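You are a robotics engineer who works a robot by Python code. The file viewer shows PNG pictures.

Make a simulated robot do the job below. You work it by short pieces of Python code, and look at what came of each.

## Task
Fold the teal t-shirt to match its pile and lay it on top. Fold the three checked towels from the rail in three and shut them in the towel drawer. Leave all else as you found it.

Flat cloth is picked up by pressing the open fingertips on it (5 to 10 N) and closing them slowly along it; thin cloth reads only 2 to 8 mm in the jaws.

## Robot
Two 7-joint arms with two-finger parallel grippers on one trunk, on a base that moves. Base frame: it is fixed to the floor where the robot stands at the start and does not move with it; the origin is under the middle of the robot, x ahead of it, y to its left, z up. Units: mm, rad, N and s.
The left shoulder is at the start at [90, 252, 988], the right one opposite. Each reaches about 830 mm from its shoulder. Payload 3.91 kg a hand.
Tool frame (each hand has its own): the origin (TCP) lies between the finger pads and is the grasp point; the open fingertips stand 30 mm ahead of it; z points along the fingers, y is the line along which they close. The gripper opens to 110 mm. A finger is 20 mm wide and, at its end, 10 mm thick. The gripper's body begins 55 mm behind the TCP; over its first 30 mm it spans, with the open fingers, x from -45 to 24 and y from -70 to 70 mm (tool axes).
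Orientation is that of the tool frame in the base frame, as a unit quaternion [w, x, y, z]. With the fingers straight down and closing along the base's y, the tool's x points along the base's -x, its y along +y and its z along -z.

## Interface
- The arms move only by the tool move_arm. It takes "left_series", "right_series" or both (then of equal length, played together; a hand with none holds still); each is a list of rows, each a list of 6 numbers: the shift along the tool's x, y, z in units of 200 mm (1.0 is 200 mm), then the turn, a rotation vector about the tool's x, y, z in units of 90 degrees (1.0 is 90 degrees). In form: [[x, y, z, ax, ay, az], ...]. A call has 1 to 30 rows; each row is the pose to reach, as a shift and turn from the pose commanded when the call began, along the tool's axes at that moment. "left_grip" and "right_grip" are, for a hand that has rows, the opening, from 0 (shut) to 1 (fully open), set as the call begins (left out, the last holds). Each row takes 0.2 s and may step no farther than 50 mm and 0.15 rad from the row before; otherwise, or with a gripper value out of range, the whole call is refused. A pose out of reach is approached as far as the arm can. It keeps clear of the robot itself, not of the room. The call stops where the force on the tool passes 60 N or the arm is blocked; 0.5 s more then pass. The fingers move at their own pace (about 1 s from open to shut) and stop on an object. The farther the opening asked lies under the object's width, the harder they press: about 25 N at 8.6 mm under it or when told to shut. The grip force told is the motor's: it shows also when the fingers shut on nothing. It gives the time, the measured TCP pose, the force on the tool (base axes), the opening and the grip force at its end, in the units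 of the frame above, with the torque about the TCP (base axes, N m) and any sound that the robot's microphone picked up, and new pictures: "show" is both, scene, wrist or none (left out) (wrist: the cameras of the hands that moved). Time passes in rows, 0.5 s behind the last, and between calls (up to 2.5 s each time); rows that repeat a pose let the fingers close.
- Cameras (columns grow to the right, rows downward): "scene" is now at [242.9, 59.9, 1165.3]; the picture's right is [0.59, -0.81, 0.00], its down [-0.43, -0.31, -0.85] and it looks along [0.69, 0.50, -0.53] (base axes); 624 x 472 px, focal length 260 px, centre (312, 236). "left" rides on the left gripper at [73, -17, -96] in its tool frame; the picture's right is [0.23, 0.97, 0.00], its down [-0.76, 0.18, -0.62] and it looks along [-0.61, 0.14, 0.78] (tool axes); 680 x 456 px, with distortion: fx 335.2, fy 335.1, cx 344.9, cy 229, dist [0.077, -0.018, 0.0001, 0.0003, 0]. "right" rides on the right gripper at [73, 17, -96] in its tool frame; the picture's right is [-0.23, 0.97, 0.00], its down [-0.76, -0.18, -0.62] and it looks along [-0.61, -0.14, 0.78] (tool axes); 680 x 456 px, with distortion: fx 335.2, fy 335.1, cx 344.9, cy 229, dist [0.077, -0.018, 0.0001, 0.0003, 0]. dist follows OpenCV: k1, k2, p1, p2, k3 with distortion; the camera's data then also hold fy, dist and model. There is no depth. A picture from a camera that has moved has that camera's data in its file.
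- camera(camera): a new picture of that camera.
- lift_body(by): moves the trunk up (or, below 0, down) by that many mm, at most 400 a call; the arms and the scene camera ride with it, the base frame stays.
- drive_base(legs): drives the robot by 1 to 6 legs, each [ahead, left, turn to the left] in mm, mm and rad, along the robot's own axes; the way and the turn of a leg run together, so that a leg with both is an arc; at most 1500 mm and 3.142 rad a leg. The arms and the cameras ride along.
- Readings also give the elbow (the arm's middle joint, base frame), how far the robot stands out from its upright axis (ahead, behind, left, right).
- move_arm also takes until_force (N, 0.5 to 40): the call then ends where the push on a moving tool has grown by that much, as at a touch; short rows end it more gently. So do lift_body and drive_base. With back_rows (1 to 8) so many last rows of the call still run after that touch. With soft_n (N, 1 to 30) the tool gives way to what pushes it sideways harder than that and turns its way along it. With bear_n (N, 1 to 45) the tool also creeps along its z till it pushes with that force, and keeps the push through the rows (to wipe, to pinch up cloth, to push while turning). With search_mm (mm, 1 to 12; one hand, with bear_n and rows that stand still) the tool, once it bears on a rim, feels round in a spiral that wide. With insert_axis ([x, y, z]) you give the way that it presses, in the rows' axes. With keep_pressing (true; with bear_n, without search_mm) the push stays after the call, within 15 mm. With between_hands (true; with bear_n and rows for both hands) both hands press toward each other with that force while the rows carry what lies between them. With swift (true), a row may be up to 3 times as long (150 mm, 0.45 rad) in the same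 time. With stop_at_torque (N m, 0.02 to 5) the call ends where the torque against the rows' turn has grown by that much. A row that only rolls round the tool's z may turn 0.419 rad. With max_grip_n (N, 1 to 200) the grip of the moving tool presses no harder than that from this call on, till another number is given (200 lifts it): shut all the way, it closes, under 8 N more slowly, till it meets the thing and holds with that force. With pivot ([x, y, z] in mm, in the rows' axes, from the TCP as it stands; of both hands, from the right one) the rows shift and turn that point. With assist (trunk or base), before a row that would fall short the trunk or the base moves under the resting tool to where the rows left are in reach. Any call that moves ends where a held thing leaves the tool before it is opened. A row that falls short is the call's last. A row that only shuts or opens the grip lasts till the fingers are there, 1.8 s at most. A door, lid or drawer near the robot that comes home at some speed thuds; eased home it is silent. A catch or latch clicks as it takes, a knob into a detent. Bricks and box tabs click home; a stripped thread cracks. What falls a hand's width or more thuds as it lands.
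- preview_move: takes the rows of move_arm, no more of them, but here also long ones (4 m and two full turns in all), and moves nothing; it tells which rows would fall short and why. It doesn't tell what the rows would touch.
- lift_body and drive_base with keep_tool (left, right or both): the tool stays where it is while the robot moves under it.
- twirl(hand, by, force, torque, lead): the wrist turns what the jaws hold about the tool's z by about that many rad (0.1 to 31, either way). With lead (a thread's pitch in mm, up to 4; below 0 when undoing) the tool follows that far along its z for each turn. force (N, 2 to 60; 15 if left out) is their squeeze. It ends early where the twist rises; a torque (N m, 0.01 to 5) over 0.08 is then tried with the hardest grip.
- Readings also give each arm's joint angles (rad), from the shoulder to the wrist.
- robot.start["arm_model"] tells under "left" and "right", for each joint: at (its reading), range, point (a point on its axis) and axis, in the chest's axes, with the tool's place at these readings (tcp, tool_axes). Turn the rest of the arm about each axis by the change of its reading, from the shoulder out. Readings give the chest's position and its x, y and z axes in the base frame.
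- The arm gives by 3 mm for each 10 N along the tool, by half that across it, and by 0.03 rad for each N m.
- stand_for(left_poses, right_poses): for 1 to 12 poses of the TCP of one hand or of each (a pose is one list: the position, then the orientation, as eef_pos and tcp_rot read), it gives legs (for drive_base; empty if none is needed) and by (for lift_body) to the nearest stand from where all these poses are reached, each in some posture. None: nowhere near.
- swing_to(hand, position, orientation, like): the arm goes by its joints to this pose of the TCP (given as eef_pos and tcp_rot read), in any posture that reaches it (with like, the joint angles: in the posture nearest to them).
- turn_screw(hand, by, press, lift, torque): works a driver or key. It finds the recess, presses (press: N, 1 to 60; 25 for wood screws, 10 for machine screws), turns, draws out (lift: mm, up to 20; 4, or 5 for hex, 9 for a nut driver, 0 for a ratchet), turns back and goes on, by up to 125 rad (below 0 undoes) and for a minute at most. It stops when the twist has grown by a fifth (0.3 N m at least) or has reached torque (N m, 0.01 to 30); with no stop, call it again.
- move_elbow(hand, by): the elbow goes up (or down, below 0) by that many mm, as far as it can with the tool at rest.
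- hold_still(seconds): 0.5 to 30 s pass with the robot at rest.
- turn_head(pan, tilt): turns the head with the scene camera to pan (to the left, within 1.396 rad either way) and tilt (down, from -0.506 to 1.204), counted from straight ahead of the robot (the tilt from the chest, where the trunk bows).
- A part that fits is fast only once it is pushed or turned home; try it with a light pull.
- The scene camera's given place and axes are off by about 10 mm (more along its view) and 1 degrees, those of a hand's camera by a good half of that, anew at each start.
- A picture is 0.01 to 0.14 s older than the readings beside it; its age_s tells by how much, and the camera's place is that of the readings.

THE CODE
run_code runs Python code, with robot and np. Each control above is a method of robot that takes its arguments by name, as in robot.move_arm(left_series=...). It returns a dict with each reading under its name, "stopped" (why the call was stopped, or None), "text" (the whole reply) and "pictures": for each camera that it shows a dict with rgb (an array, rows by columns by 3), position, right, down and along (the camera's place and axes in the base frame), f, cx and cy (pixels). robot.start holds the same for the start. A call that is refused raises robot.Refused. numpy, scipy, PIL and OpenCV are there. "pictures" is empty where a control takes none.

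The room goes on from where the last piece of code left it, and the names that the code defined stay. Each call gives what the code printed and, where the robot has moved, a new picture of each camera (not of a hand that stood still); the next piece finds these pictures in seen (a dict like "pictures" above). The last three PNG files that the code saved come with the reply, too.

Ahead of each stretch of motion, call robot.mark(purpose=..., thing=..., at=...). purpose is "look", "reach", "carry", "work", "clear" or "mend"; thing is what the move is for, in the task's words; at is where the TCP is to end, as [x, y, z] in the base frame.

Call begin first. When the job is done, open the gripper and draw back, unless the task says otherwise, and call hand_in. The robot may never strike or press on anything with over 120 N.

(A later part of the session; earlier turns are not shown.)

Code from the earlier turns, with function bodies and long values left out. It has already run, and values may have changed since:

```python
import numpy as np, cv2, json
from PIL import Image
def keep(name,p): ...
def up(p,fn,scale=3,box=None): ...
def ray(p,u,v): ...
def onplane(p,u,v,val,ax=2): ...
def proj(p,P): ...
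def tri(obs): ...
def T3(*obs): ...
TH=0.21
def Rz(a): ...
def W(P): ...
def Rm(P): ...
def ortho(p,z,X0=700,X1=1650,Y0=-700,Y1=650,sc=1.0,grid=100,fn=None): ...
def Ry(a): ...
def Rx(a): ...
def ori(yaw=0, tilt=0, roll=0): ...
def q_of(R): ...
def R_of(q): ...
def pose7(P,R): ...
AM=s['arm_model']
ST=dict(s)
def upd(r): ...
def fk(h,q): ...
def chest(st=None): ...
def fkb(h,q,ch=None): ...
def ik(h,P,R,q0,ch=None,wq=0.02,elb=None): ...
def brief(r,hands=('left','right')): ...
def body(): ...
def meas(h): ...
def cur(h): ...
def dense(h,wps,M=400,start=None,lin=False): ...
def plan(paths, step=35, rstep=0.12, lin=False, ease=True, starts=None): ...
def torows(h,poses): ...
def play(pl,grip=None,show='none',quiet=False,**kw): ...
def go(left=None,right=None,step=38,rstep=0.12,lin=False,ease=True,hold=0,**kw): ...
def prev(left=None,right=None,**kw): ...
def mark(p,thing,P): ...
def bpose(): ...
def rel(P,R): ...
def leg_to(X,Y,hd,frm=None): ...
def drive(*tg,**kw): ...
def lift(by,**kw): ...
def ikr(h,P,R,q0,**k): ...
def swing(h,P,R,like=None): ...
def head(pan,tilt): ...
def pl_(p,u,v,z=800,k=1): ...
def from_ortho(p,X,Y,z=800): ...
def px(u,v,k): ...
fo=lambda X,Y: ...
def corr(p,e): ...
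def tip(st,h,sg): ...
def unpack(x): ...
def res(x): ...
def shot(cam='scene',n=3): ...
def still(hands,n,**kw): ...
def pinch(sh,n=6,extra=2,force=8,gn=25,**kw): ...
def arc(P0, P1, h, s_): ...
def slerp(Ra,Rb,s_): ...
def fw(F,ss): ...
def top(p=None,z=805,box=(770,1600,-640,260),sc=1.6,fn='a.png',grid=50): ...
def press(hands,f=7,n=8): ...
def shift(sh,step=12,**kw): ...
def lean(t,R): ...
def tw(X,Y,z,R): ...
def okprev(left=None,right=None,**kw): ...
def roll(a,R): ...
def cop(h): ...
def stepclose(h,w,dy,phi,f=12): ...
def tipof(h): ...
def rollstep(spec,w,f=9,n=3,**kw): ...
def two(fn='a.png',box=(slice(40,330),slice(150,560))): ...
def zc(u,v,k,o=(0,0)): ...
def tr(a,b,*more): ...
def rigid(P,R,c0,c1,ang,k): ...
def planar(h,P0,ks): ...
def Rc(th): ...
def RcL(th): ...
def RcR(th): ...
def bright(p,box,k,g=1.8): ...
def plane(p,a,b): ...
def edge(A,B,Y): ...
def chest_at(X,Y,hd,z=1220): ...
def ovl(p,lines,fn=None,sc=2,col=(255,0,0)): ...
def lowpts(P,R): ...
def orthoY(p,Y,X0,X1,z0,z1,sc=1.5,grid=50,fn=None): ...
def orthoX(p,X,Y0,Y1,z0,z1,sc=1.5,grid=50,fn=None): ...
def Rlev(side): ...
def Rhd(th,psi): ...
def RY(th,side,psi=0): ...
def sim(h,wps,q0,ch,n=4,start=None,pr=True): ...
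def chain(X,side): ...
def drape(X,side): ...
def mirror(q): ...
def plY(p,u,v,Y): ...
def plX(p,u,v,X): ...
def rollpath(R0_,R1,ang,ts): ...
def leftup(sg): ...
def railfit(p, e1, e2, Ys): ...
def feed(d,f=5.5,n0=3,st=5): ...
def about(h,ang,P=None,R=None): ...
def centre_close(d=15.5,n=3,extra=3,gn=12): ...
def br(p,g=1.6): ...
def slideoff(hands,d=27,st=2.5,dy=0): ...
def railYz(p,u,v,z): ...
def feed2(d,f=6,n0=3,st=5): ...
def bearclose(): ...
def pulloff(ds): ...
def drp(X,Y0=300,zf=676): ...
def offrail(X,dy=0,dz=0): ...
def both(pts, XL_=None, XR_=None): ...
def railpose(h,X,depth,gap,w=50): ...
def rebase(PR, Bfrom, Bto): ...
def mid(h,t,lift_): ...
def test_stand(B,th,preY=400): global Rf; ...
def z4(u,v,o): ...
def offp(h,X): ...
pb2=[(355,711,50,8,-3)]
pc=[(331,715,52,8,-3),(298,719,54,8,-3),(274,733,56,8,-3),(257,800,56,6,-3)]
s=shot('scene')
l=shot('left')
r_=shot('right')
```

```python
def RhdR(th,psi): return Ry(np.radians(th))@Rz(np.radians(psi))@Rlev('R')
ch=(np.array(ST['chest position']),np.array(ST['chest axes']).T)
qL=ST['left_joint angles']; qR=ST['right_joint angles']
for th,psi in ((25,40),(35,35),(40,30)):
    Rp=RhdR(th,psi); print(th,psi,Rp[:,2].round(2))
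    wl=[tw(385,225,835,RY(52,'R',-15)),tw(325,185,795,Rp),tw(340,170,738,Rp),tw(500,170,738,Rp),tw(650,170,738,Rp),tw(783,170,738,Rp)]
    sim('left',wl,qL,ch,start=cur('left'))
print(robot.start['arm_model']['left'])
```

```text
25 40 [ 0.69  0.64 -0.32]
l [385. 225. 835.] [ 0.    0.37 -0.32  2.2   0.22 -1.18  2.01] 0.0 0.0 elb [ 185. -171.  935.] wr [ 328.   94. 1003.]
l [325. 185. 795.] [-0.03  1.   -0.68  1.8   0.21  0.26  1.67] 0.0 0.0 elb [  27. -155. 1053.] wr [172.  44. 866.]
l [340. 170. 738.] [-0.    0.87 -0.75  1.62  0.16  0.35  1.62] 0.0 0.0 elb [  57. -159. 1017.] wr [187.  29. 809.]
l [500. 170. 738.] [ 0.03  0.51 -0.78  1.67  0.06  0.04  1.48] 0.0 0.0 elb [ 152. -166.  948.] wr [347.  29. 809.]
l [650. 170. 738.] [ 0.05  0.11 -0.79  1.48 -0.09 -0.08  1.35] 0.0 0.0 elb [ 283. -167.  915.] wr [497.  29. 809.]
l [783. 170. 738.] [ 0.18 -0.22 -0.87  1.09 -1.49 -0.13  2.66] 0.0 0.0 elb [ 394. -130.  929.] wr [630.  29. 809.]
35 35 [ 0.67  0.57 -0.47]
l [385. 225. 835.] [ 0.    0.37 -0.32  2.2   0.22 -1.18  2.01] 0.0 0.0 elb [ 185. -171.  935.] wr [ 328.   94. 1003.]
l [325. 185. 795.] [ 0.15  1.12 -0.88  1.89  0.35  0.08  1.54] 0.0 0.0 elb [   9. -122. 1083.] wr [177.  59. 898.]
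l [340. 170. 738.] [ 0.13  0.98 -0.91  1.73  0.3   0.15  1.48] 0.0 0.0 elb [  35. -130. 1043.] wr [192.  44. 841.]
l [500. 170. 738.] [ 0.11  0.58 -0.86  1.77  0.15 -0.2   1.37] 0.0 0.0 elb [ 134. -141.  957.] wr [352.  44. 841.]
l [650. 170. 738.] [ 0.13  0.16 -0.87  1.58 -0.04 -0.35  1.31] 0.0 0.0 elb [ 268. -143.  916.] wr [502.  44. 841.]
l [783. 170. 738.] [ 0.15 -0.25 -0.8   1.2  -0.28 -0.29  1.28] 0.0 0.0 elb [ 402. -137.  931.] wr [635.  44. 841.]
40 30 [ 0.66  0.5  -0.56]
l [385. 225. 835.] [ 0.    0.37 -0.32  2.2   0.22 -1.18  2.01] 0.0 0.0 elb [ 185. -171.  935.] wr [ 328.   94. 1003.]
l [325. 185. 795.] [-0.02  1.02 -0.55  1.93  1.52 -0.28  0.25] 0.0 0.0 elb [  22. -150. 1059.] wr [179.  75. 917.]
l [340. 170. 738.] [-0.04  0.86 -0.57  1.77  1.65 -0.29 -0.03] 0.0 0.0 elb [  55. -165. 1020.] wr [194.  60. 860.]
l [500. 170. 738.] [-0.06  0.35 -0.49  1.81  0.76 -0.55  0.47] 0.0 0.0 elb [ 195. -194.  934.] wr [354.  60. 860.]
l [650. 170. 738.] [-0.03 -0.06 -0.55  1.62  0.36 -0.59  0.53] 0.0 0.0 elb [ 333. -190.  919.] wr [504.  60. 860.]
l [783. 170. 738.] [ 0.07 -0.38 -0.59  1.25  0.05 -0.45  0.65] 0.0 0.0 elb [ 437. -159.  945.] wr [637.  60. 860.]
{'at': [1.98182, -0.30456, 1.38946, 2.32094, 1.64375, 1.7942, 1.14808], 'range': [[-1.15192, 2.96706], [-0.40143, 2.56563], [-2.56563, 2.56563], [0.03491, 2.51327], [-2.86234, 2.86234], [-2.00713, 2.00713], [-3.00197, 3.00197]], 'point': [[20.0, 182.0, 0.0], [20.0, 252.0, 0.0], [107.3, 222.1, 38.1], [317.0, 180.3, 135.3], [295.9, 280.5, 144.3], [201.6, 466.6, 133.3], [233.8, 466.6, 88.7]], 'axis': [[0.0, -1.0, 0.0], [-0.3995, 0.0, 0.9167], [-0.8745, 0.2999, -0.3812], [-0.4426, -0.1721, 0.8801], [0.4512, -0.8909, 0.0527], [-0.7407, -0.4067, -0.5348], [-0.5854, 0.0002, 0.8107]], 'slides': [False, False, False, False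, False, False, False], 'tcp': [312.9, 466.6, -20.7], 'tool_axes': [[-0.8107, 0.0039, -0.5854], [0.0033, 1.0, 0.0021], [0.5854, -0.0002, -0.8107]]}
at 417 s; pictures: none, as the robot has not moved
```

```python
for th,psi in ((56,-35),(50,-32),(45,-35)):
    Rp=RY(th,'R',psi); print(th,psi,Rp[:,2].round(2),Rp[:,0].round(2))
    wl=[tw(400,232,822,RY(54,'R',-15)),tw(335,195,800,Rp),tw(345,175,738,Rp),tw(500,175,738,Rp),tw(650,175,738,Rp),tw(783,175,738,Rp)]
    sim('left',wl,qL,ch,start=cur('left'))
print('right')
for P,R in (((800,170,900),RY(62,'R')),((800,130,900),RY(70,'R')),((830,130,890),RY(70,'R'))):
    sim('right',[tw(720,215,850,RY(58,'R')),tw(*P,R)],qR,ch,start=cur('right'))
# floor stands, with the drawer still open
for X in (550,650,740):
    print(X,robot.stand_for(right_poses=[pose7([X,480,35],RY(80,'R'))])['text'][:300])
    print(X,robot.stand_for(left_poses=[pose7([X,480,35],RY(80,'R'))])['text'][:300])
```

```text
56 -35 [ 0.57  0.46 -0.68] [ 0.82 -0.32  0.48]
l [400. 232. 822.] [ 0.04  0.32 -0.35  2.13  0.21 -1.21  2.  ] 0.0 0.0 elb [ 201. -159.  929.] wr [343. 107. 994.]
l [335. 195. 800.] [-0.13  0.64 -0.16  2.01  1.02 -0.84  1.6 ] 0.0 0.0 elb [ 100. -193.  983.] wr [209.  94. 949.]
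l [345. 175. 738.] [-0.15  0.58 -0.23  1.86  1.03 -0.71  1.45] 0.0 0.0 elb [ 119. -205.  972.] wr [219.  74. 887.]
l [500. 175. 738.] [-0.08  0.2  -0.39  1.87  0.52 -0.83  1.66] 0.0 0.0 elb [ 241. -202.  924.] wr [374.  74. 887.]
l [650. 175. 738.] [-0.02 -0.16 -0.52  1.65  0.15 -0.8   1.74] 0.0 0.0 elb [ 364. -187.  923.] wr [524.  74. 887.]
l [783. 175. 738.] [ 0.15 -0.38 -0.68  1.25 -0.16 -0.66  2.07] 0.0 0.0 elb [ 439. -137.  946.] wr [657.  74. 887.]
50 -32 [ 0.53  0.55 -0.65] [ 0.85 -0.34  0.41]
l [400. 232. 822.] [ 0.04  0.32 -0.35  2.13  0.21 -1.21  2.  ] 0.0 0.0 elb [ 201. -159.  929.] wr [343. 107. 994.]
l [335. 195. 800.] [-0.17  0.68 -0.21  2.04  0.88 -0.68  1.67] 0.0 0.0 elb [  91. -202.  992.] wr [218.  75. 943.]
l [345. 175. 738.] [-0.18  0.63 -0.31  1.89  0.9  -0.53  1.54] 0.0 0.0 elb [ 107. -210.  982.] wr [228.  55. 881.]
l [500. 175. 738.] [-0.12  0.18 -0.4   1.87  0.39 -0.71  1.67] 0.0 0.0 elb [ 246. -218.  926.] wr [383.  55. 881.]
l [650. 175. 738.] [-0.08 -0.2  -0.51  1.64  0.02 -0.68  1.72] 0.0 0.0 elb [ 377. -206.  929.] wr [533.  55. 881.]
l [783. 175. 738.] [ 0.13 -0.38 -0.72  1.23 -0.38 -0.59  2.22] 0.0 0.0 elb [ 440. -144.  946.] wr [666.  55. 881.]
45 -35 [ 0.57  0.58 -0.58] [ 0.82 -0.41  0.41]
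l [400. 232. 822.] [ 0.04  0.32 -0.35  2.13  0.21 -1.21  2.  ] 0.0 0.0 elb [ 201. -159.  929.] wr [343. 107. 994.]
l [335. 195. 800.] [-0.17  0.78 -0.29  2.    1.   -0.48  1.57] 0.0 0.0 elb [  69. -195. 1010.] wr [209.  68. 927.]
l [345. 175. 738.] [-0.14  0.74 -0.44  1.84  1.08 -0.32  1.41] 0.0 0.0 elb [  81. -194.  999.] wr [219.  48. 865.]
l [500. 175. 738.] [-0.13  0.23 -0.42  1.84  0.51 -0.57  1.55] 0.0 0.0 elb [ 232. -219.  929.] wr [374.  48. 865.]
l [650. 175. 738.] [-0.1  -0.18 -0.49  1.62  0.14 -0.56  1.56] 0.0 0.0 elb [ 370. -212.  929.] wr [524.  48. 865.]
l [783. 175. 738.] [ 0.09 -0.38 -0.68  1.22 -0.37 -0.45  2.1 ] 0.0 0.0 elb [ 439. -156.  946.] wr [657.  48. 866.]
right
r [720. 215. 850.] [ 0.58  0.66 -1.02  2.19  0.19 -1.52 -0.47] 0.0 0.0 elb [990. -47. 998.] wr [ 720.   98. 1037.]
r [800. 170. 900.] [ 0.53  0.98 -0.86  2.44  0.45 -1.52 -0.46] 0.0 0.0 elb [1068.  -84. 1062.] wr [ 800.   67. 1094.]
r [720. 215. 850.] [ 0.58  0.66 -1.02  2.19  0.19 -1.52 -0.47] 0.0 0.0 elb [990. -47. 998.] wr [ 720.   98. 1037.]
r [800. 130. 900.] [ 0.62  1.04 -0.96  2.49  0.61 -1.58 -0.39] 1.5 0.0 elb [1078.  -75. 1083.] wr [ 800.   57. 1106.]
r [720. 215. 850.] [ 0.58  0.66 -1.02  2.19  0.19 -1.52 -0.47] 0.0 0.0 elb [990. -47. 998.] wr [ 720.   98. 1037.]
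r [830. 130. 890.] [ 0.47  1.12 -0.82  2.48  0.61 -1.47 -0.46] 0.0 0.0 elb [1094. -106. 1097.] wr [ 830.   55. 1097.]
550 legs: [[300.0, 450.0, 0.0]]
by: -500.0
550 legs: None
by: None
650 legs: None
by: None
650 legs: None
by: None
740 legs: None
by: None
740 legs: None
by: None
at 417 s; pictures: scene
```

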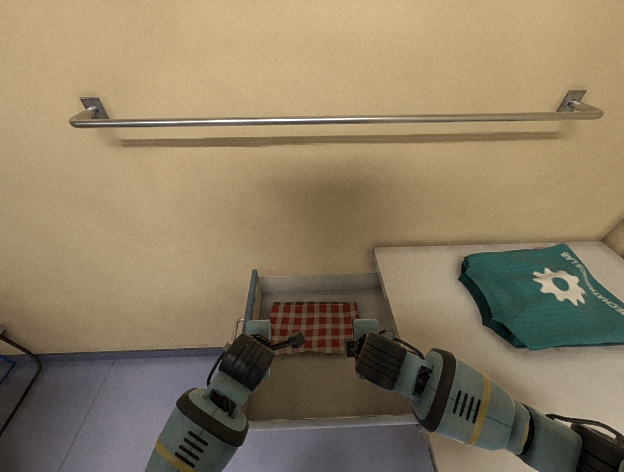

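```python
Rp=RY(56,'R',-35)
wl=[tw(400,238,818,RY(55,'R',-15)),tw(338,205,797,Rp),tw(345,190,738,Rp)]
wr=[tw(730,240,850,RY(57,'R')),tw(810,220,880,RY(58,'R')),tw(860,205,885,RY(60,'R'))]
okprev(left=wl,right=wr)
prev(left=wl+[tw(783,190,738,Rp)],right=wr+[wr[-1]])
mark('reach','towel drawer',wl[-1][0])
r=go(left=wl,right=wr,grip={'left':0,'right':34},step=32)
s=shot('scene'); l=shot('left')
up(br(s,1.2),'a.png',2); up(br(l,1.2),'b.png',1.6)
```

```text
22 rows: every row is in reach
t 419.5 stopped: None
  left room [328.2 176.5 758. ] F [-0.  -0.1 -0.4] w 0.0 g 20.4 q [-0.1   0.57 -0.24  1.83  1.04 -0.73  1.44] elb [ 121. -191.  968.]
  right room [859.8 189.6 910.7] F [-0.  -0.1  0.2] w 33.8 g 0.1 q [ 0.51  1.14 -0.83  2.3   0.52 -1.24 -0.53] elb [1097. -102. 1105.]
  ! left joints allow a turn about the tool's z of: [6.283, -1.92]
  ! right joints allow a turn about the tool's z of: [4.363, -2.618]
  ! stops so far: 1
at 419 s; pictures: scene, right, left, a.png, b.png
```

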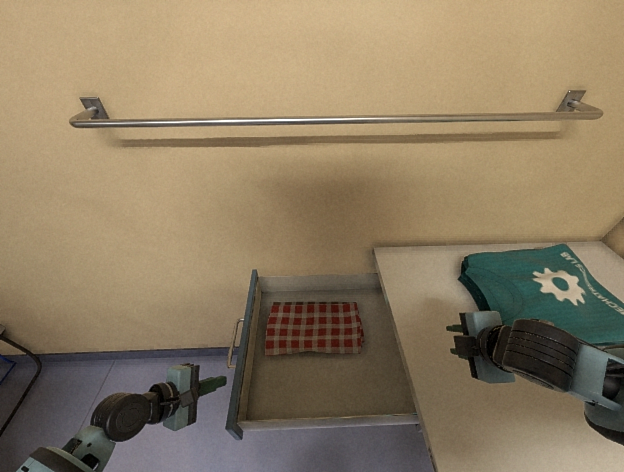

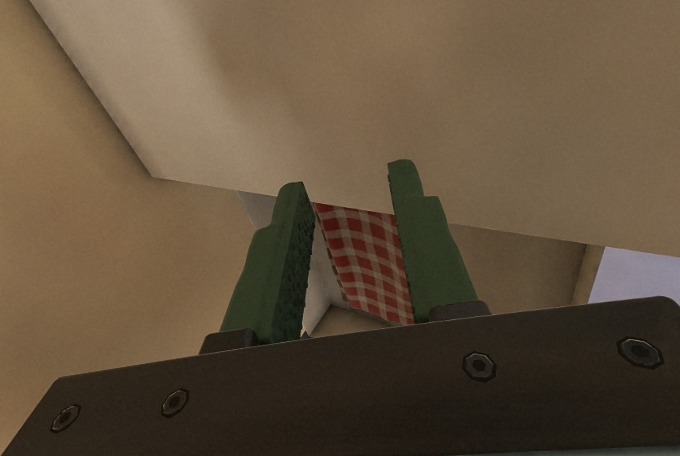

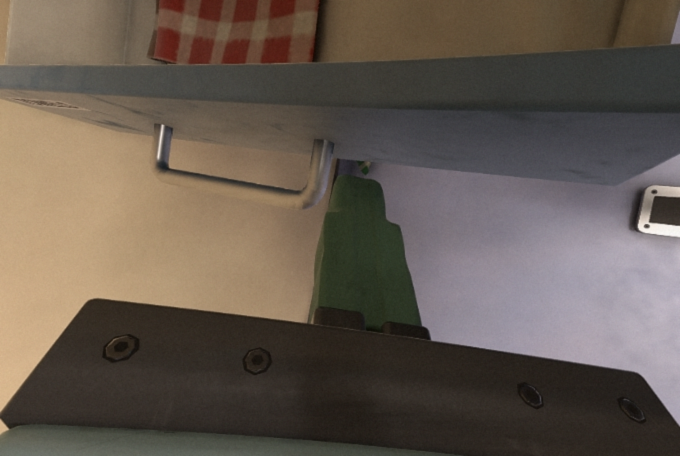

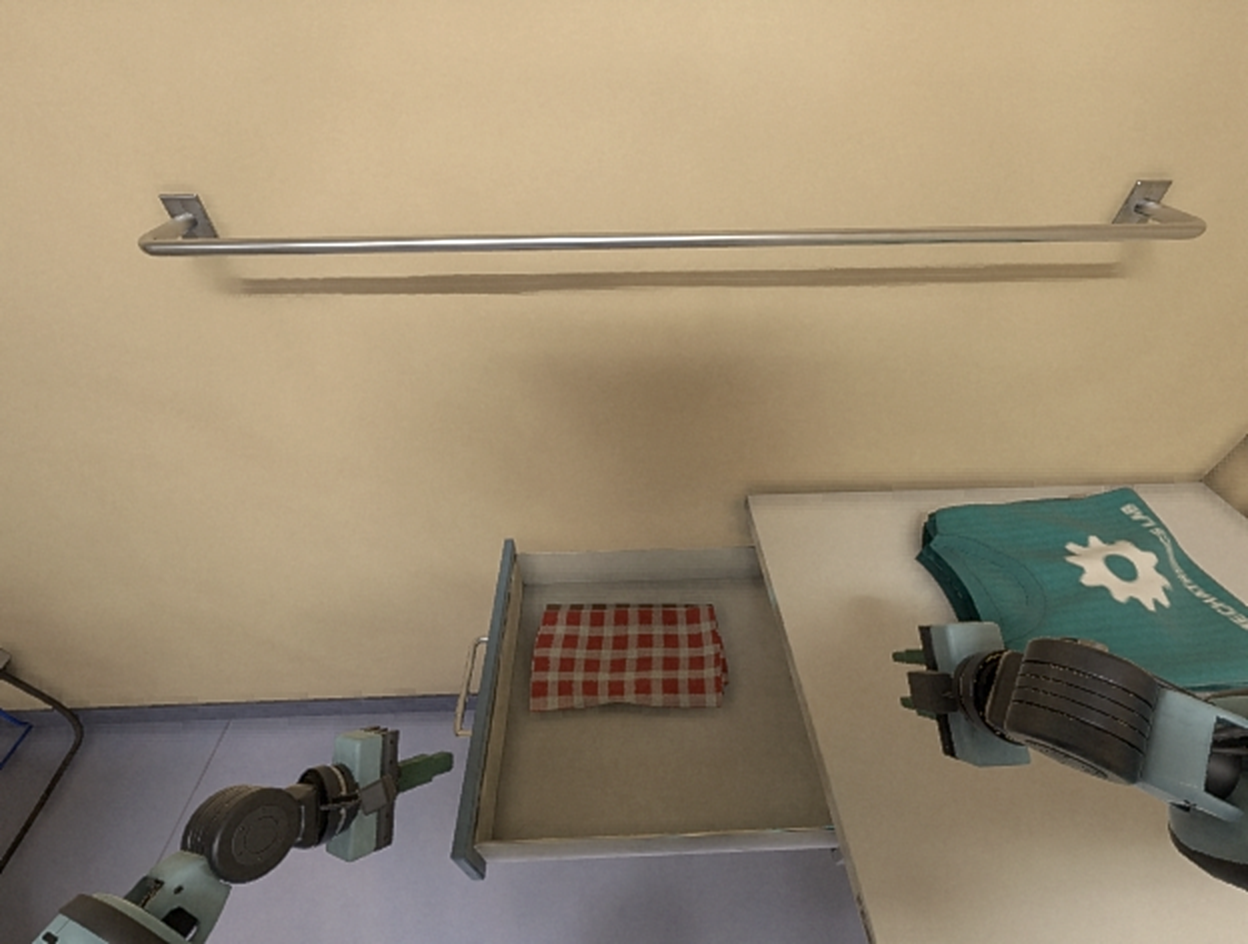

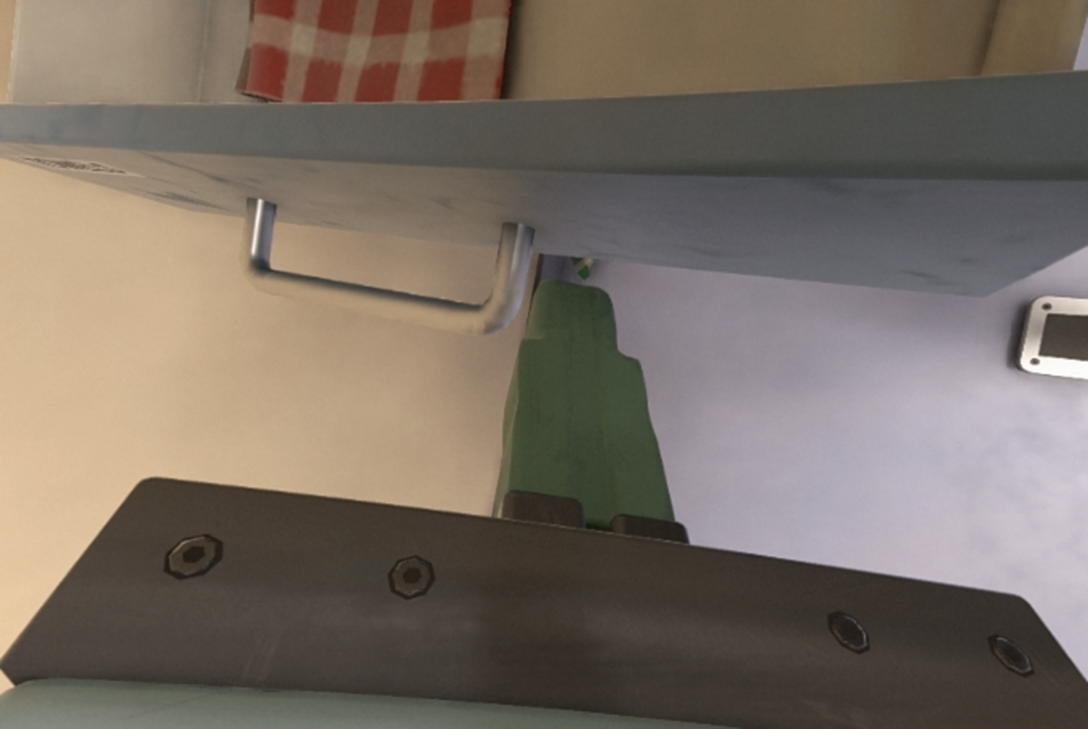

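```python
print(pl_(l,365,172,0))
xs=[355,363,370,378,388,401,418,438,461,486,512,538,564,590,616,642,666,688,707,723,737,748,757,764,769]
pl={'left':[tw(x,190,738,Rp) for x in xs]}
mark('work','towel drawer',tw(778,190,738,Rp)[0])
r=play(pl)
s=shot('scene'); l=shot('left')
up(br(s,1.2),'a.png',2); up(br(l,1.2),'b.png',1.6)
```

```text
[455.2 517.3   0. ]
t 426.5 stopped: None
  left room [751.4 176.1 758.3] F [-2.7 -0.  -1.5] w 0.0 g 19.9 q [ 0.49 -0.11 -1.16  1.26 -0.06 -0.71  2.7 ] elb [366. -37. 941.]
  ! left joints allow a turn about the tool's z of: [3.142, 0.0]
  ! stops so far: 1
at 427 s; pictures: scene, left, a.png, b.png
```

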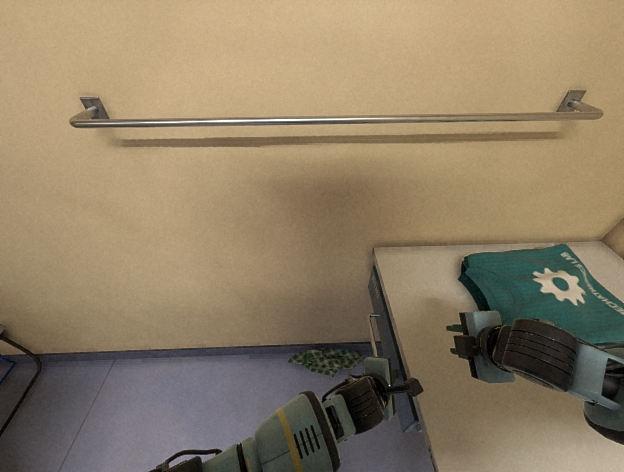

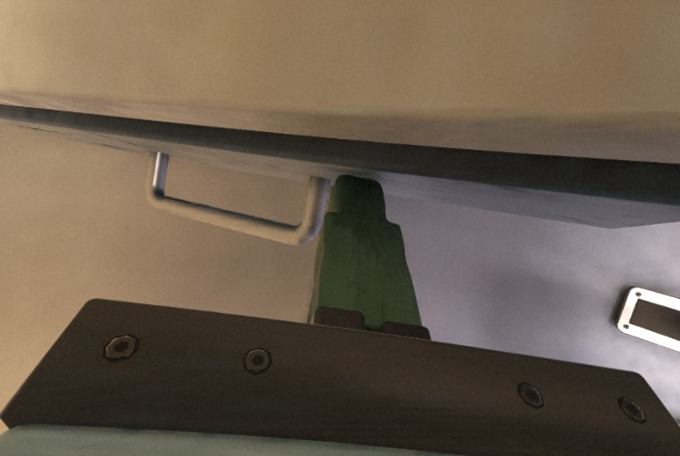

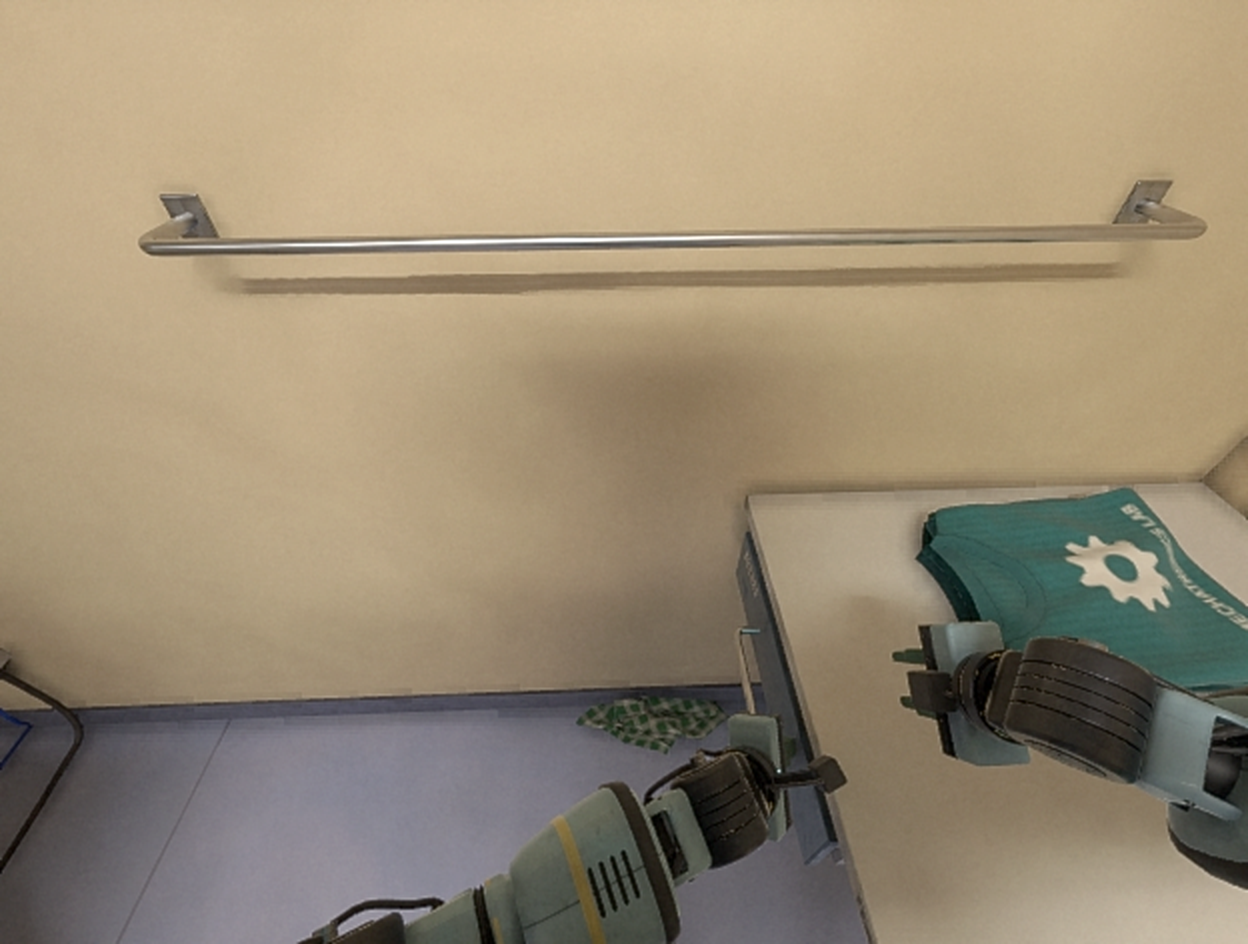

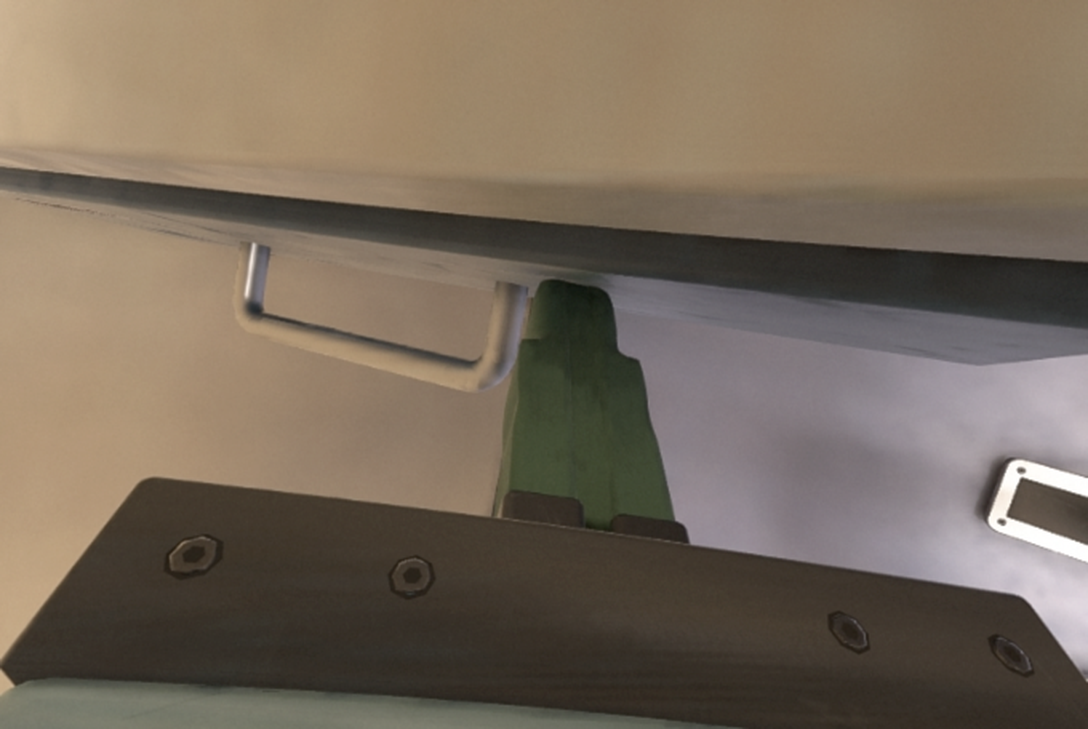

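```python
s=shot('scene',8)
up(br(s,1.5),'a.png',8,(275,330,385,400))
Image.fromarray(ortho(br(s,1.6),10,380,900,300,640,2,50)).save('b.png')
for X,Y in ((470,510),(550,450),(620,420),(700,450),(770,500)):
    for R_ in (RY(80,'R'),ori(0,25),ori(45,30)):
        a=robot.stand_for(right_poses=[pose7([X,Y,35],R_)])['text'].replace('\n',' ')
        b=robot.stand_for(left_poses=[pose7([X,Y,35],R_)])['text'].replace('\n',' ')
        print(X,Y,'R:',a[:90],'| L:',b[:90])
```

```text
470 510 R: legs: [[300.0, 225.0, 0.0], [0.0, 0.0, 0.524]] by: -500.0 | L: legs: [[225.0, 150.0, 0.0], [0.0, 0.0, -1.047]] by: -500.0
470 510 R: legs: [[300.0, 300.0, 0.0], [0.0, 0.0, 0.524]] by: -500.0 | L: legs: [[300.0, 150.0, 0.0], [0.0, 0.0, -0.524]] by: -500.0
470 510 R: legs: [[300.0, 300.0, 0.0], [0.0, 0.0, 0.524]] by: -500.0 | L: legs: [[225.0, 150.0, 0.0], [0.0, 0.0, -0.524]] by: -500.0
550 450 R: legs: [[300.0, 225.0, 0.0], [0.0, 0.0, 0.262]] by: -500.0 | L: legs: [[225.0, 150.0, 0.0], [0.0, 0.0, -1.047]] by: -500.0
550 450 R: legs: [[300.0, 225.0, 0.0], [0.0, 0.0, 0.524]] by: -500.0 | L: legs: [[225.0, 150.0, 0.0], [0.0, 0.0, -1.047]] by: -500.0
550 450 R: legs: [[225.0, 225.0, 0.0], [0.0, 0.0, 0.262]] by: -500.0 | L: legs: [[225.0, 150.0, 0.0], [0.0, 0.0, -1.047]] by: -500.0
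620 420 R: legs: [[300.0, 150.0, 0.0]] by: -500.0 | L: legs: [[225.0, 150.0, 0.0], [0.0, 0.0, -1.571]] by: -500.0
620 420 R: legs: [[300.0, 225.0, 0.0], [0.0, 0.0, 0.262]] by: -500.0 | L: legs: [[225.0, 150.0, 0.0], [0.0, 0.0, -1.047]] by: -500.0
620 420 R: legs: [[300.0, 300.0, 0.0]] by: -500.0 | L: legs: [[150.0, 150.0, 0.0], [0.0, 0.0, -1.047]] by: -500.0
700 450 R: legs: [[300.0, 75.0, 0.0], [0.0, 0.0, 0.262]] by: -500.0 | L: legs: [[300.0, 150.0, 0.0], [0.0, 0.0, -1.571]] by: -500.0
700 450 R: legs: [[300.0, 150.0, 0.0], [0.0, 0.0, 0.262]] by: -500.0 | L: legs: [[300.0, 150.0, 0.0], [0.0, 0.0, -1.571]] by: -500.0
700 450 R: legs: [[300.0, 150.0, 0.0], [0.0, 0.0, 0.262]] by: -500.0 | L: legs: [[225.0, 150.0, 0.0], [0.0, 0.0, -1.571]] by: -500.0
770 500 R: legs: [[300.0, 0.0, 0.0], [0.0, 0.0, 0.262]] by: -500.0 | L: legs: [[300.0, 150.0, 0.0], [0.0, 0.0, -1.571]] by: -500.0
770 500 R: legs: [[300.0, 75.0, 0.0], [0.0, 0.0, 0.262]] by: -500.0 | L: legs: [[375.0, 150.0, 0.0], [0.0, 0.0, -1.571]] by: -500.0
770 500 R: legs: [[300.0, 75.0, 0.0], [0.0, 0.0, 0.262]] by: -500.0 | L: legs: [[300.0, 150.0, 0.0], [0.0, 0.0, -1.571]] by: -500.0
at 427 s; pictures: scene, a.png, b.png
```

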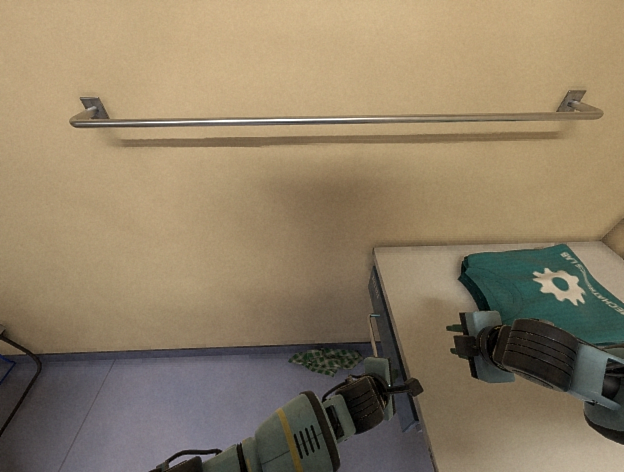

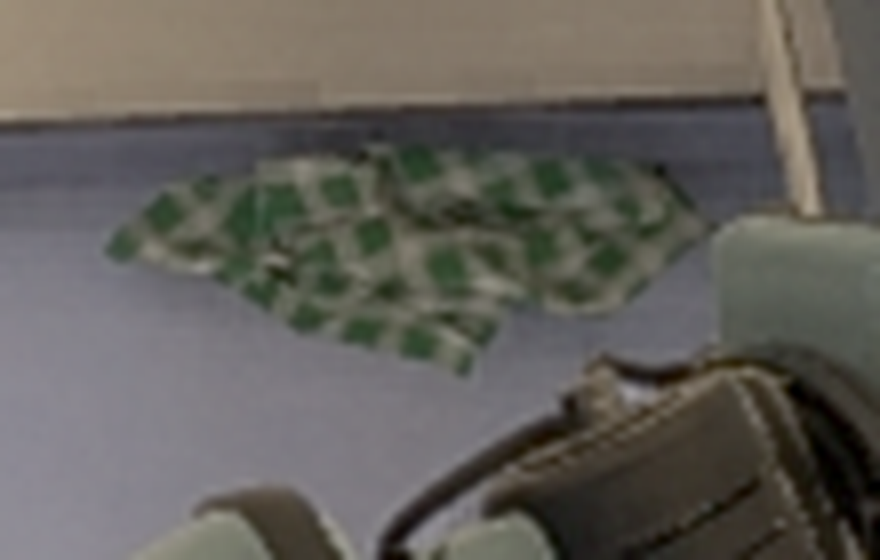

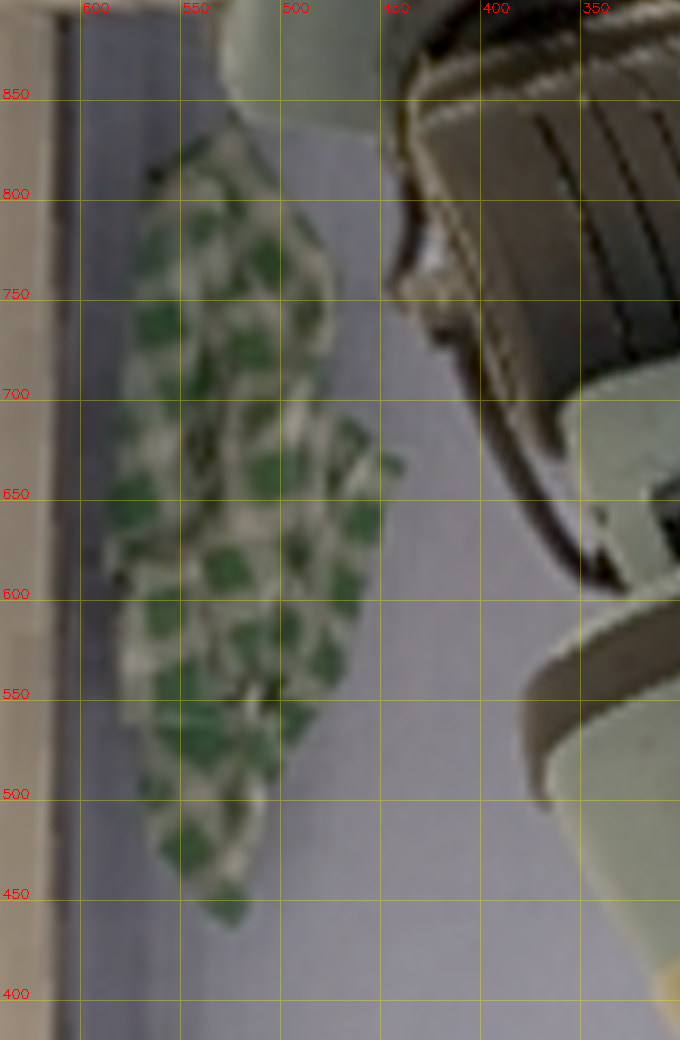

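```python
def stand_room(txt_r):
    b,a=bpose()
    for x,y,t in txt_r['legs']:
        k=1 if abs(t)<1e-6 else np.sin(t/2)/(t/2)
        b=b+Rz(a+t/2)[:2,:2]@np.array([x,y])*k; a+=t
    return b.round(),round(np.degrees(a)),txt_r['by']
for yl,tl,yr,tr_ in ((90,20,90,20),(70,20,70,20),(70,10,70,10),(80,15,70,0),(80,25,70,25),(70,0,70,0)):
    r_=robot.stand_for(left_poses=[pose7([465,515,30],ori(yl,tl))],right_poses=[pose7([650,460,30],ori(yr,tr_))])
    print(yl,tl,yr,tr_, stand_room(r_) if r_['legs'] is not None else None)
print(robot.start['chest position'],robot.start['chest axes'],robot.start['stands out'],robot.start['trunk travel left (down, up)'])
```

```text
90 20 90 20 (array([334., 133.]), 58, -500.0)
70 20 70 20 (array([334., 133.]), 58, -500.0)
70 10 70 10 (array([484., 129.]), 88, -500.0)
80 15 70 0 (array([484., 129.]), 88, -500.0)
80 25 70 25 None
70 0 70 0 (array([484., 129.]), 88, -500.0)
[74.0, 0.0, 1000.0] [[0.8052, 0.0, -0.593], [0.0, 1.0, 0.0], [0.593, 0.0, 0.8052]] [530.0, 320.0, 540.0, 320.0] [-247.0, 267.0]
at 427 s; pictures: scene
```

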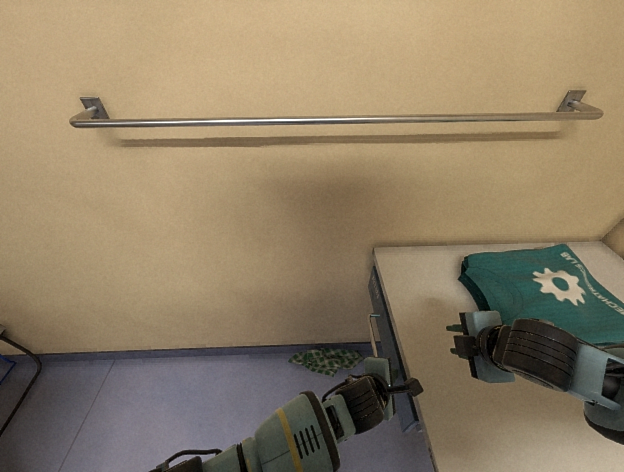

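```python
def chest_at(X,Y,hd,z=1220):
    zs=[751,880,1000,1066,1220,1252,1258]
    x=np.interp(z,zs,[110,94,74,61,18,-1,-9]); pt=np.radians(np.interp(z,zs,[47.5,42.3,36.4,32.6,17.4,10.4,8.6]))
    return W(np.array([X,Y,z])+Rz(np.radians(hd))@[x,0,0]), Rz(TH+np.radians(hd))@Ry(pt)
B0=np.r_[bpose()[0],bpose()[1]]; B1=np.array([325,130,np.radians(58)])
PL=tw(400,410,800,ori(72,5)); PR=tw(625,350,850,ori(66,5))
pL=rebase(PL,B1,B0); pR=rebase(PR,B1,B0); print(pL[0],pR[0])
ch=(np.array(ST['chest position']),np.array(ST['chest axes']).T)
qL=sim('left',[tw(700,175,750,Rp),pL],ST['left_joint angles'],ch,n=8,start=cur('left'))[-1]
qR=sim('right',[pR],ST['right_joint angles'],ch,n=8,start=cur('right'))[-1]
for z in (1252,1130,1060,1000,880,751):
    c=chest_at(325,130,58,z); d=np.array([0,0,z-1252.])
    print(z); qL=sim('left',[(PL[0]+d,PL[1])],qL,c)[0]; qR=sim('right',[(PR[0]+d,PR[1])],qR,c)[0]
sim('left',[tw(465,515,0,ori(75,15))],qL,c); sim('right',[tw(650,460,0,ori(70,15))],qR,c);
sim('left',[tw(465,515,0,ori(75,5))],qL,c); sim('right',[tw(650,460,0,ori(70,0))],qR,c);
```

```text
[473.73065571 103.75787794 829.88584094] [698.0039787  165.4004348  879.88584094]
l [700. 175. 750.] [ 0.43  0.1  -1.16  1.56 -0.02 -0.79  2.68] 0.0 0.0 elb [293. -51. 928.] wr [574.  74. 899.]
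l [473. 106. 800.] [ 0.96  0.51 -1.54  2.09  0.71 -1.62  1.8 ] 0.0 0.0 elb [ 169.   72. 1031.] wr [ 477.   88. 1019.]
r [698. 168. 850.] [ 0.47  0.35 -0.67  2.09  0.45 -1.99  0.7 ] 0.0 0.0 elb [901. -52. 950.] wr [ 700.  149. 1069.]
1252
l [400. 410. 800.] [ 0.96  0.51 -1.54  2.09  0.71 -1.62  1.8 ] 0.0 0.0 elb [ 120.  533. 1031.] wr [ 394.  392. 1019.]
r [625. 350. 850.] [ 0.47  0.35 -0.68  2.09  0.45 -1.99  0.71] 0.0 0.0 elb [692.  58. 950.] wr [ 617.  332. 1069.]
1130
l [400. 410. 678.] [ 1.1   0.51 -1.49  2.2   0.6  -1.73  1.82] 0.0 0.0 elb [126. 544. 878.] wr [394. 392. 897.]
r [625. 350. 728.] [ 0.74  0.45 -0.78  2.23  0.51 -1.99  0.86] 0.0 0.0 elb [733.  71. 830.] wr [617. 332. 947.]
1060
l [400. 410. 608.] [ 1.16  0.51 -1.48  2.24  0.55 -1.77  1.83] 0.0 0.0 elb [129. 547. 796.] wr [394. 392. 827.]
r [625. 350. 658.] [ 0.85  0.48 -0.82  2.28  0.52 -1.99  0.92] 0.0 0.0 elb [749.  78. 761.] wr [617. 332. 877.]
1000
l [400. 410. 548.] [ 1.19  0.5  -1.47  2.26  0.52 -1.8   1.83] 0.0 0.0 elb [131. 549. 729.] wr [394. 392. 767.]
r [625. 350. 598.] [ 0.9   0.5  -0.85  2.32  0.52 -1.99  0.96] 0.0 0.0 elb [758.  83. 701.] wr [617. 332. 817.]
880
l [400. 410. 428.] [ 1.23  0.5  -1.47  2.3   0.47 -1.84  1.84] 0.0 0.0 elb [135. 552. 598.] wr [394. 392. 647.]
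r [625. 350. 478.] [ 1.    0.53 -0.89  2.37  0.52 -1.99  1.02] 0.0 0.0 elb [773.  91. 583.] wr [617. 332. 697.]
751
l [400. 410. 299.] [ 1.27  0.49 -1.47  2.33  0.42 -1.87  1.84] 0.0 0.0 elb [137. 552. 460.] wr [394. 392. 518.]
r [625. 350. 349.] [ 1.09  0.55 -0.94  2.41  0.52 -1.99  1.06] 0.0 0.0 elb [784.  99. 455.] wr [617. 332. 568.]
l [465. 515.   0.] [ 1.23  0.14 -1.58  0.94  0.2  -0.89  1.73] 0.0 0.0 elb [233. 488. 429.] wr [450. 460. 212.]
r [650. 460.   0.] [ 1.14  0.15 -1.16  0.86  0.21 -0.71  0.81] 0.0 0.0 elb [683. 187. 423.] wr [630. 406. 212.]
l [465. 515.   0.] [ 1.25  0.14 -1.48  0.89  0.46 -0.87  1.45] 0.0 0.0 elb [238. 495. 433.] wr [460. 496. 219.]
r [650. 460.   0.] [ 1.25 -0.   -1.05  0.58  0.49 -0.87  0.47] 0.0 0.0 elb [662. 243. 439.] wr [650. 460. 220.]
at 427 s; pictures: none, as the robot has not moved
```

```python
def family(h,P,R,c,n=40,seed=0):
    rs=np.random.RandomState(seed); rg=np.array(AM[h]['range']); out=[]
    for i in range(n):
        q0=np.array([rs.uniform(-0.5,1.5),rs.uniform(-0.2,1.0),rs.uniform(-1.6,0.6),1.2,rs.uniform(-1,1),rs.uniform(-1.5,0),rs.uniform(-1,2)])
        q,e,er,pts=ikr(h,P,R,q0,ch=c)
        if e<1 and er<0.01: out.append((q,pts))
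    out.sort(key=lambda a:a[0][2]); return out
B1=np.array([350,115,np.radians(68)])
PL=tw(400,430,640,ori(74,8)); PR=tw(625,375,640,ori(70,8))
for h,(P,R) in (('left',PL),('right',PR)):
    c=chest_at(350,115,68,1252); F=family(h,P,R,c)
    for q,pts in F[::6]: print(h,np.round(q,2),'sh',pts[1].round(),'elb',pts[3].round())
c=chest_at(350,115,68,751)
for h,(P,R) in (('left',tw(465,515,0,ori(75,15))),('right',tw(650,460,0,ori(70,12)))):
    F=family(h,P,R,c)
    for q,pts in F[::6]: print(h,np.round(q,2),'sh',pts[1].round(),'elb',pts[3].round())
```

```text
left [ 1.02  0.31 -1.92  1.52  0.64 -1.09  1.73] sh [ 123.  227. 1248.] elb [ 141.  473. 1024.]
left [ 0.31  0.2  -0.9   1.52  0.11 -1.38  0.99] sh [ 123.  227. 1248.] elb [107. 299. 923.]
left [ 0.23  0.12 -0.76  1.52  0.02 -1.38  0.87] sh [ 123.  227. 1248.] elb [118. 270. 917.]
left [ 0.15  0.02 -0.61  1.52 -0.09 -1.38  0.73] sh [ 123.  227. 1248.] elb [137. 236. 915.]
left [ 0.09 -0.08 -0.48  1.52 -0.19 -1.36  0.6 ] sh [ 123.  227. 1248.] elb [158. 207. 917.]
left [-0.   -0.33 -0.19  1.52 -0.4  -1.28  0.32] sh [ 123.  227. 1248.] elb [218. 158. 935.]
left [-0.01 -0.38 -0.14  1.52 -0.44 -1.25  0.26] sh [ 123.  227. 1248.] elb [230. 151. 941.]
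right [ 1.09  0.51 -1.95  1.56  0.69 -0.93  1.47] sh [ 591.   38. 1248.] elb [ 806.  202. 1052.]
right [ 0.35  0.39 -0.85  1.56  0.3  -1.29  0.76] sh [ 591.   38. 1248.] elb [717.  67. 940.]
right [ 0.28  0.32 -0.7   1.56  0.22 -1.32  0.65] sh [ 591.   38. 1248.] elb [689.  55. 930.]
right [ 0.22  0.25 -0.6   1.56  0.16 -1.33  0.56] sh [ 591.   38. 1248.] elb [666.  49. 923.]
right [ 0.15  0.13 -0.44  1.56  0.05 -1.35  0.41] sh [ 591.   38. 1248.] elb [626.  43. 916.]
right [ 0.08 -0.11 -0.16  1.56 -0.14 -1.34  0.13] sh [ 591.   38. 1248.] elb [552.  50. 917.]
right [ 0.08 -0.38  0.14  1.56 -0.34 -1.27 -0.17] sh [ 591.   38. 1248.] elb [478.  80. 937.]
left [ 1.33  0.02 -1.78  0.8   0.34 -0.8   1.65] sh [163. 324. 736.] elb [243. 459. 441.]
left [ 0.99 -0.07 -0.87  0.8  -0.2  -0.82  1.12] sh [163. 324. 736.] elb [233. 373. 413.]
left [ 0.92 -0.14 -0.64  0.8  -0.33 -0.8   0.99] sh [163. 324. 736.] elb [242. 351. 413.]
left [ 0.89 -0.18 -0.52  0.8  -0.41 -0.78  0.91] sh [163. 324. 736.] elb [250. 339. 414.]
left [ 0.86 -0.25 -0.35  0.8  -0.51 -0.74  0.81] sh [163. 324. 736.] elb [262. 326. 417.]
left [ 0.84 -0.33 -0.14  0.8  -0.63 -0.69  0.69] sh [163. 324. 736.] elb [280. 313. 424.]
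left [ 0.84 -0.38 -0.02  0.8  -0.7  -0.66  0.63] sh [163. 324. 736.] elb [290. 307. 428.]
right [ 1.4   0.29 -1.8   0.99  0.47 -0.67  1.39] sh [630. 135. 736.] elb [756. 269. 457.]
right [ 0.95  0.15 -0.75  0.99  0.08 -0.81  0.67] sh [630. 135. 736.] elb [681. 182. 409.]
right [ 0.92  0.11 -0.64  0.99  0.03 -0.82  0.59] sh [630. 135. 736.] elb [667. 177. 407.]
right [ 0.88  0.05 -0.5   0.99 -0.03 -0.82  0.49] sh [630. 135. 736.] elb [649. 174. 405.]
right [ 0.84 -0.04 -0.3   0.99 -0.12 -0.81  0.34] sh [630. 135. 736.] elb [621. 173. 404.]
right [ 0.82 -0.12 -0.14  0.99 -0.2  -0.79  0.21] sh [630. 135. 736.] elb [598. 177. 406.]
right [ 0.82 -0.28  0.18  0.99 -0.33 -0.75 -0.02] sh [630. 135. 736.] elb [559. 194. 415.]
at 427 s; pictures: none, as the robot has not moved
```

```python
B0=np.r_[bpose()[0],bpose()[1]]
pL=rebase(PL,B1,B0); print(pL[0])
likeL=[0.2,0.08,-0.7,1.52,-0.03,-1.38,0.82]
wl=[tw(730,180,742,Rp),tw(670,170,735,Rp)]
okprev(left=wl)
mark('mend','green checked towel',PL[0])
r=go(left=wl,grip=34,quiet=True)
q0=np.array(ST['left_joint angles']); ch=(np.array(ST['chest position']),np.array(ST['chest axes']).T)
for t in np.linspace(0,1,6):
    p,Rr,pts=fkb('left',q0*(1-t)+np.array(likeL)*t,ch); print(Rm(p).round(),Rm(p+Rr@[73,-17,-96]).round())
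```

```text
[487.61345734 135.3388173  669.70804206]
[653. 156. 756.] [657. 103. 865.]
[622. 164. 735.] [645.  99. 835.]
[590. 166. 715.] [623.  91. 805.]
[556. 163. 698.] [592.  80. 780.]
[523. 153. 683.] [555.  67. 763.]
[490. 139. 671.] [513.  54. 755.]
at 428 s; pictures: scene, left
```

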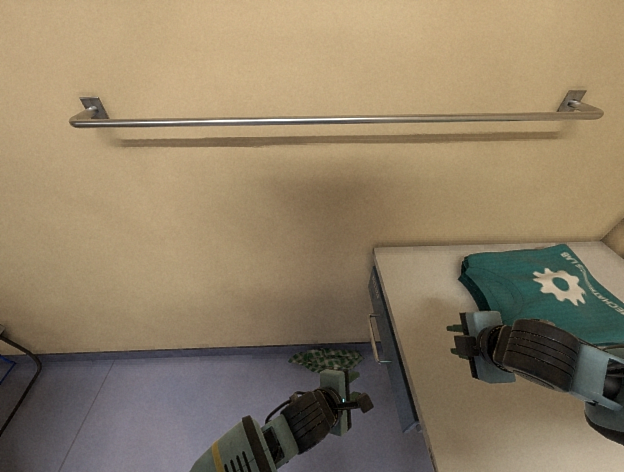

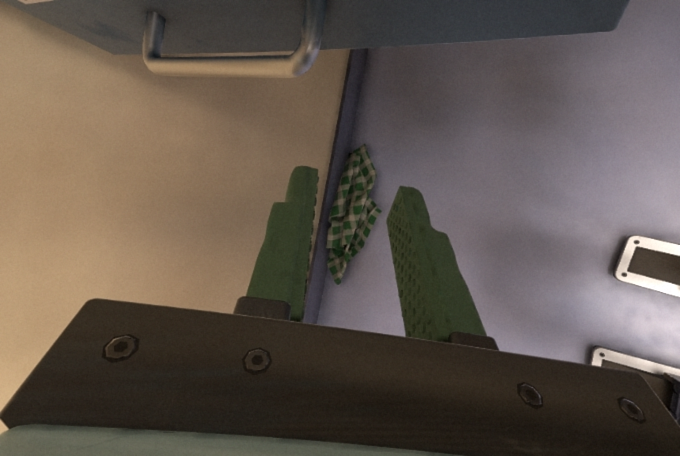

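```python
l=shot('left',8)
up(br(l,1.6),'a.png',7,(305,135,405,295))
Image.fromarray(ortho(br(l,1.7),10,380,900,380,640,2.2,50)).save('b.png')
print(pl_(l,640,260,200),pl_(l,600,355,200))
```

```text
[671.9 -64.1 200. ] [517.4 -44.2 200. ]
at 428 s; pictures: a.png, b.png
```

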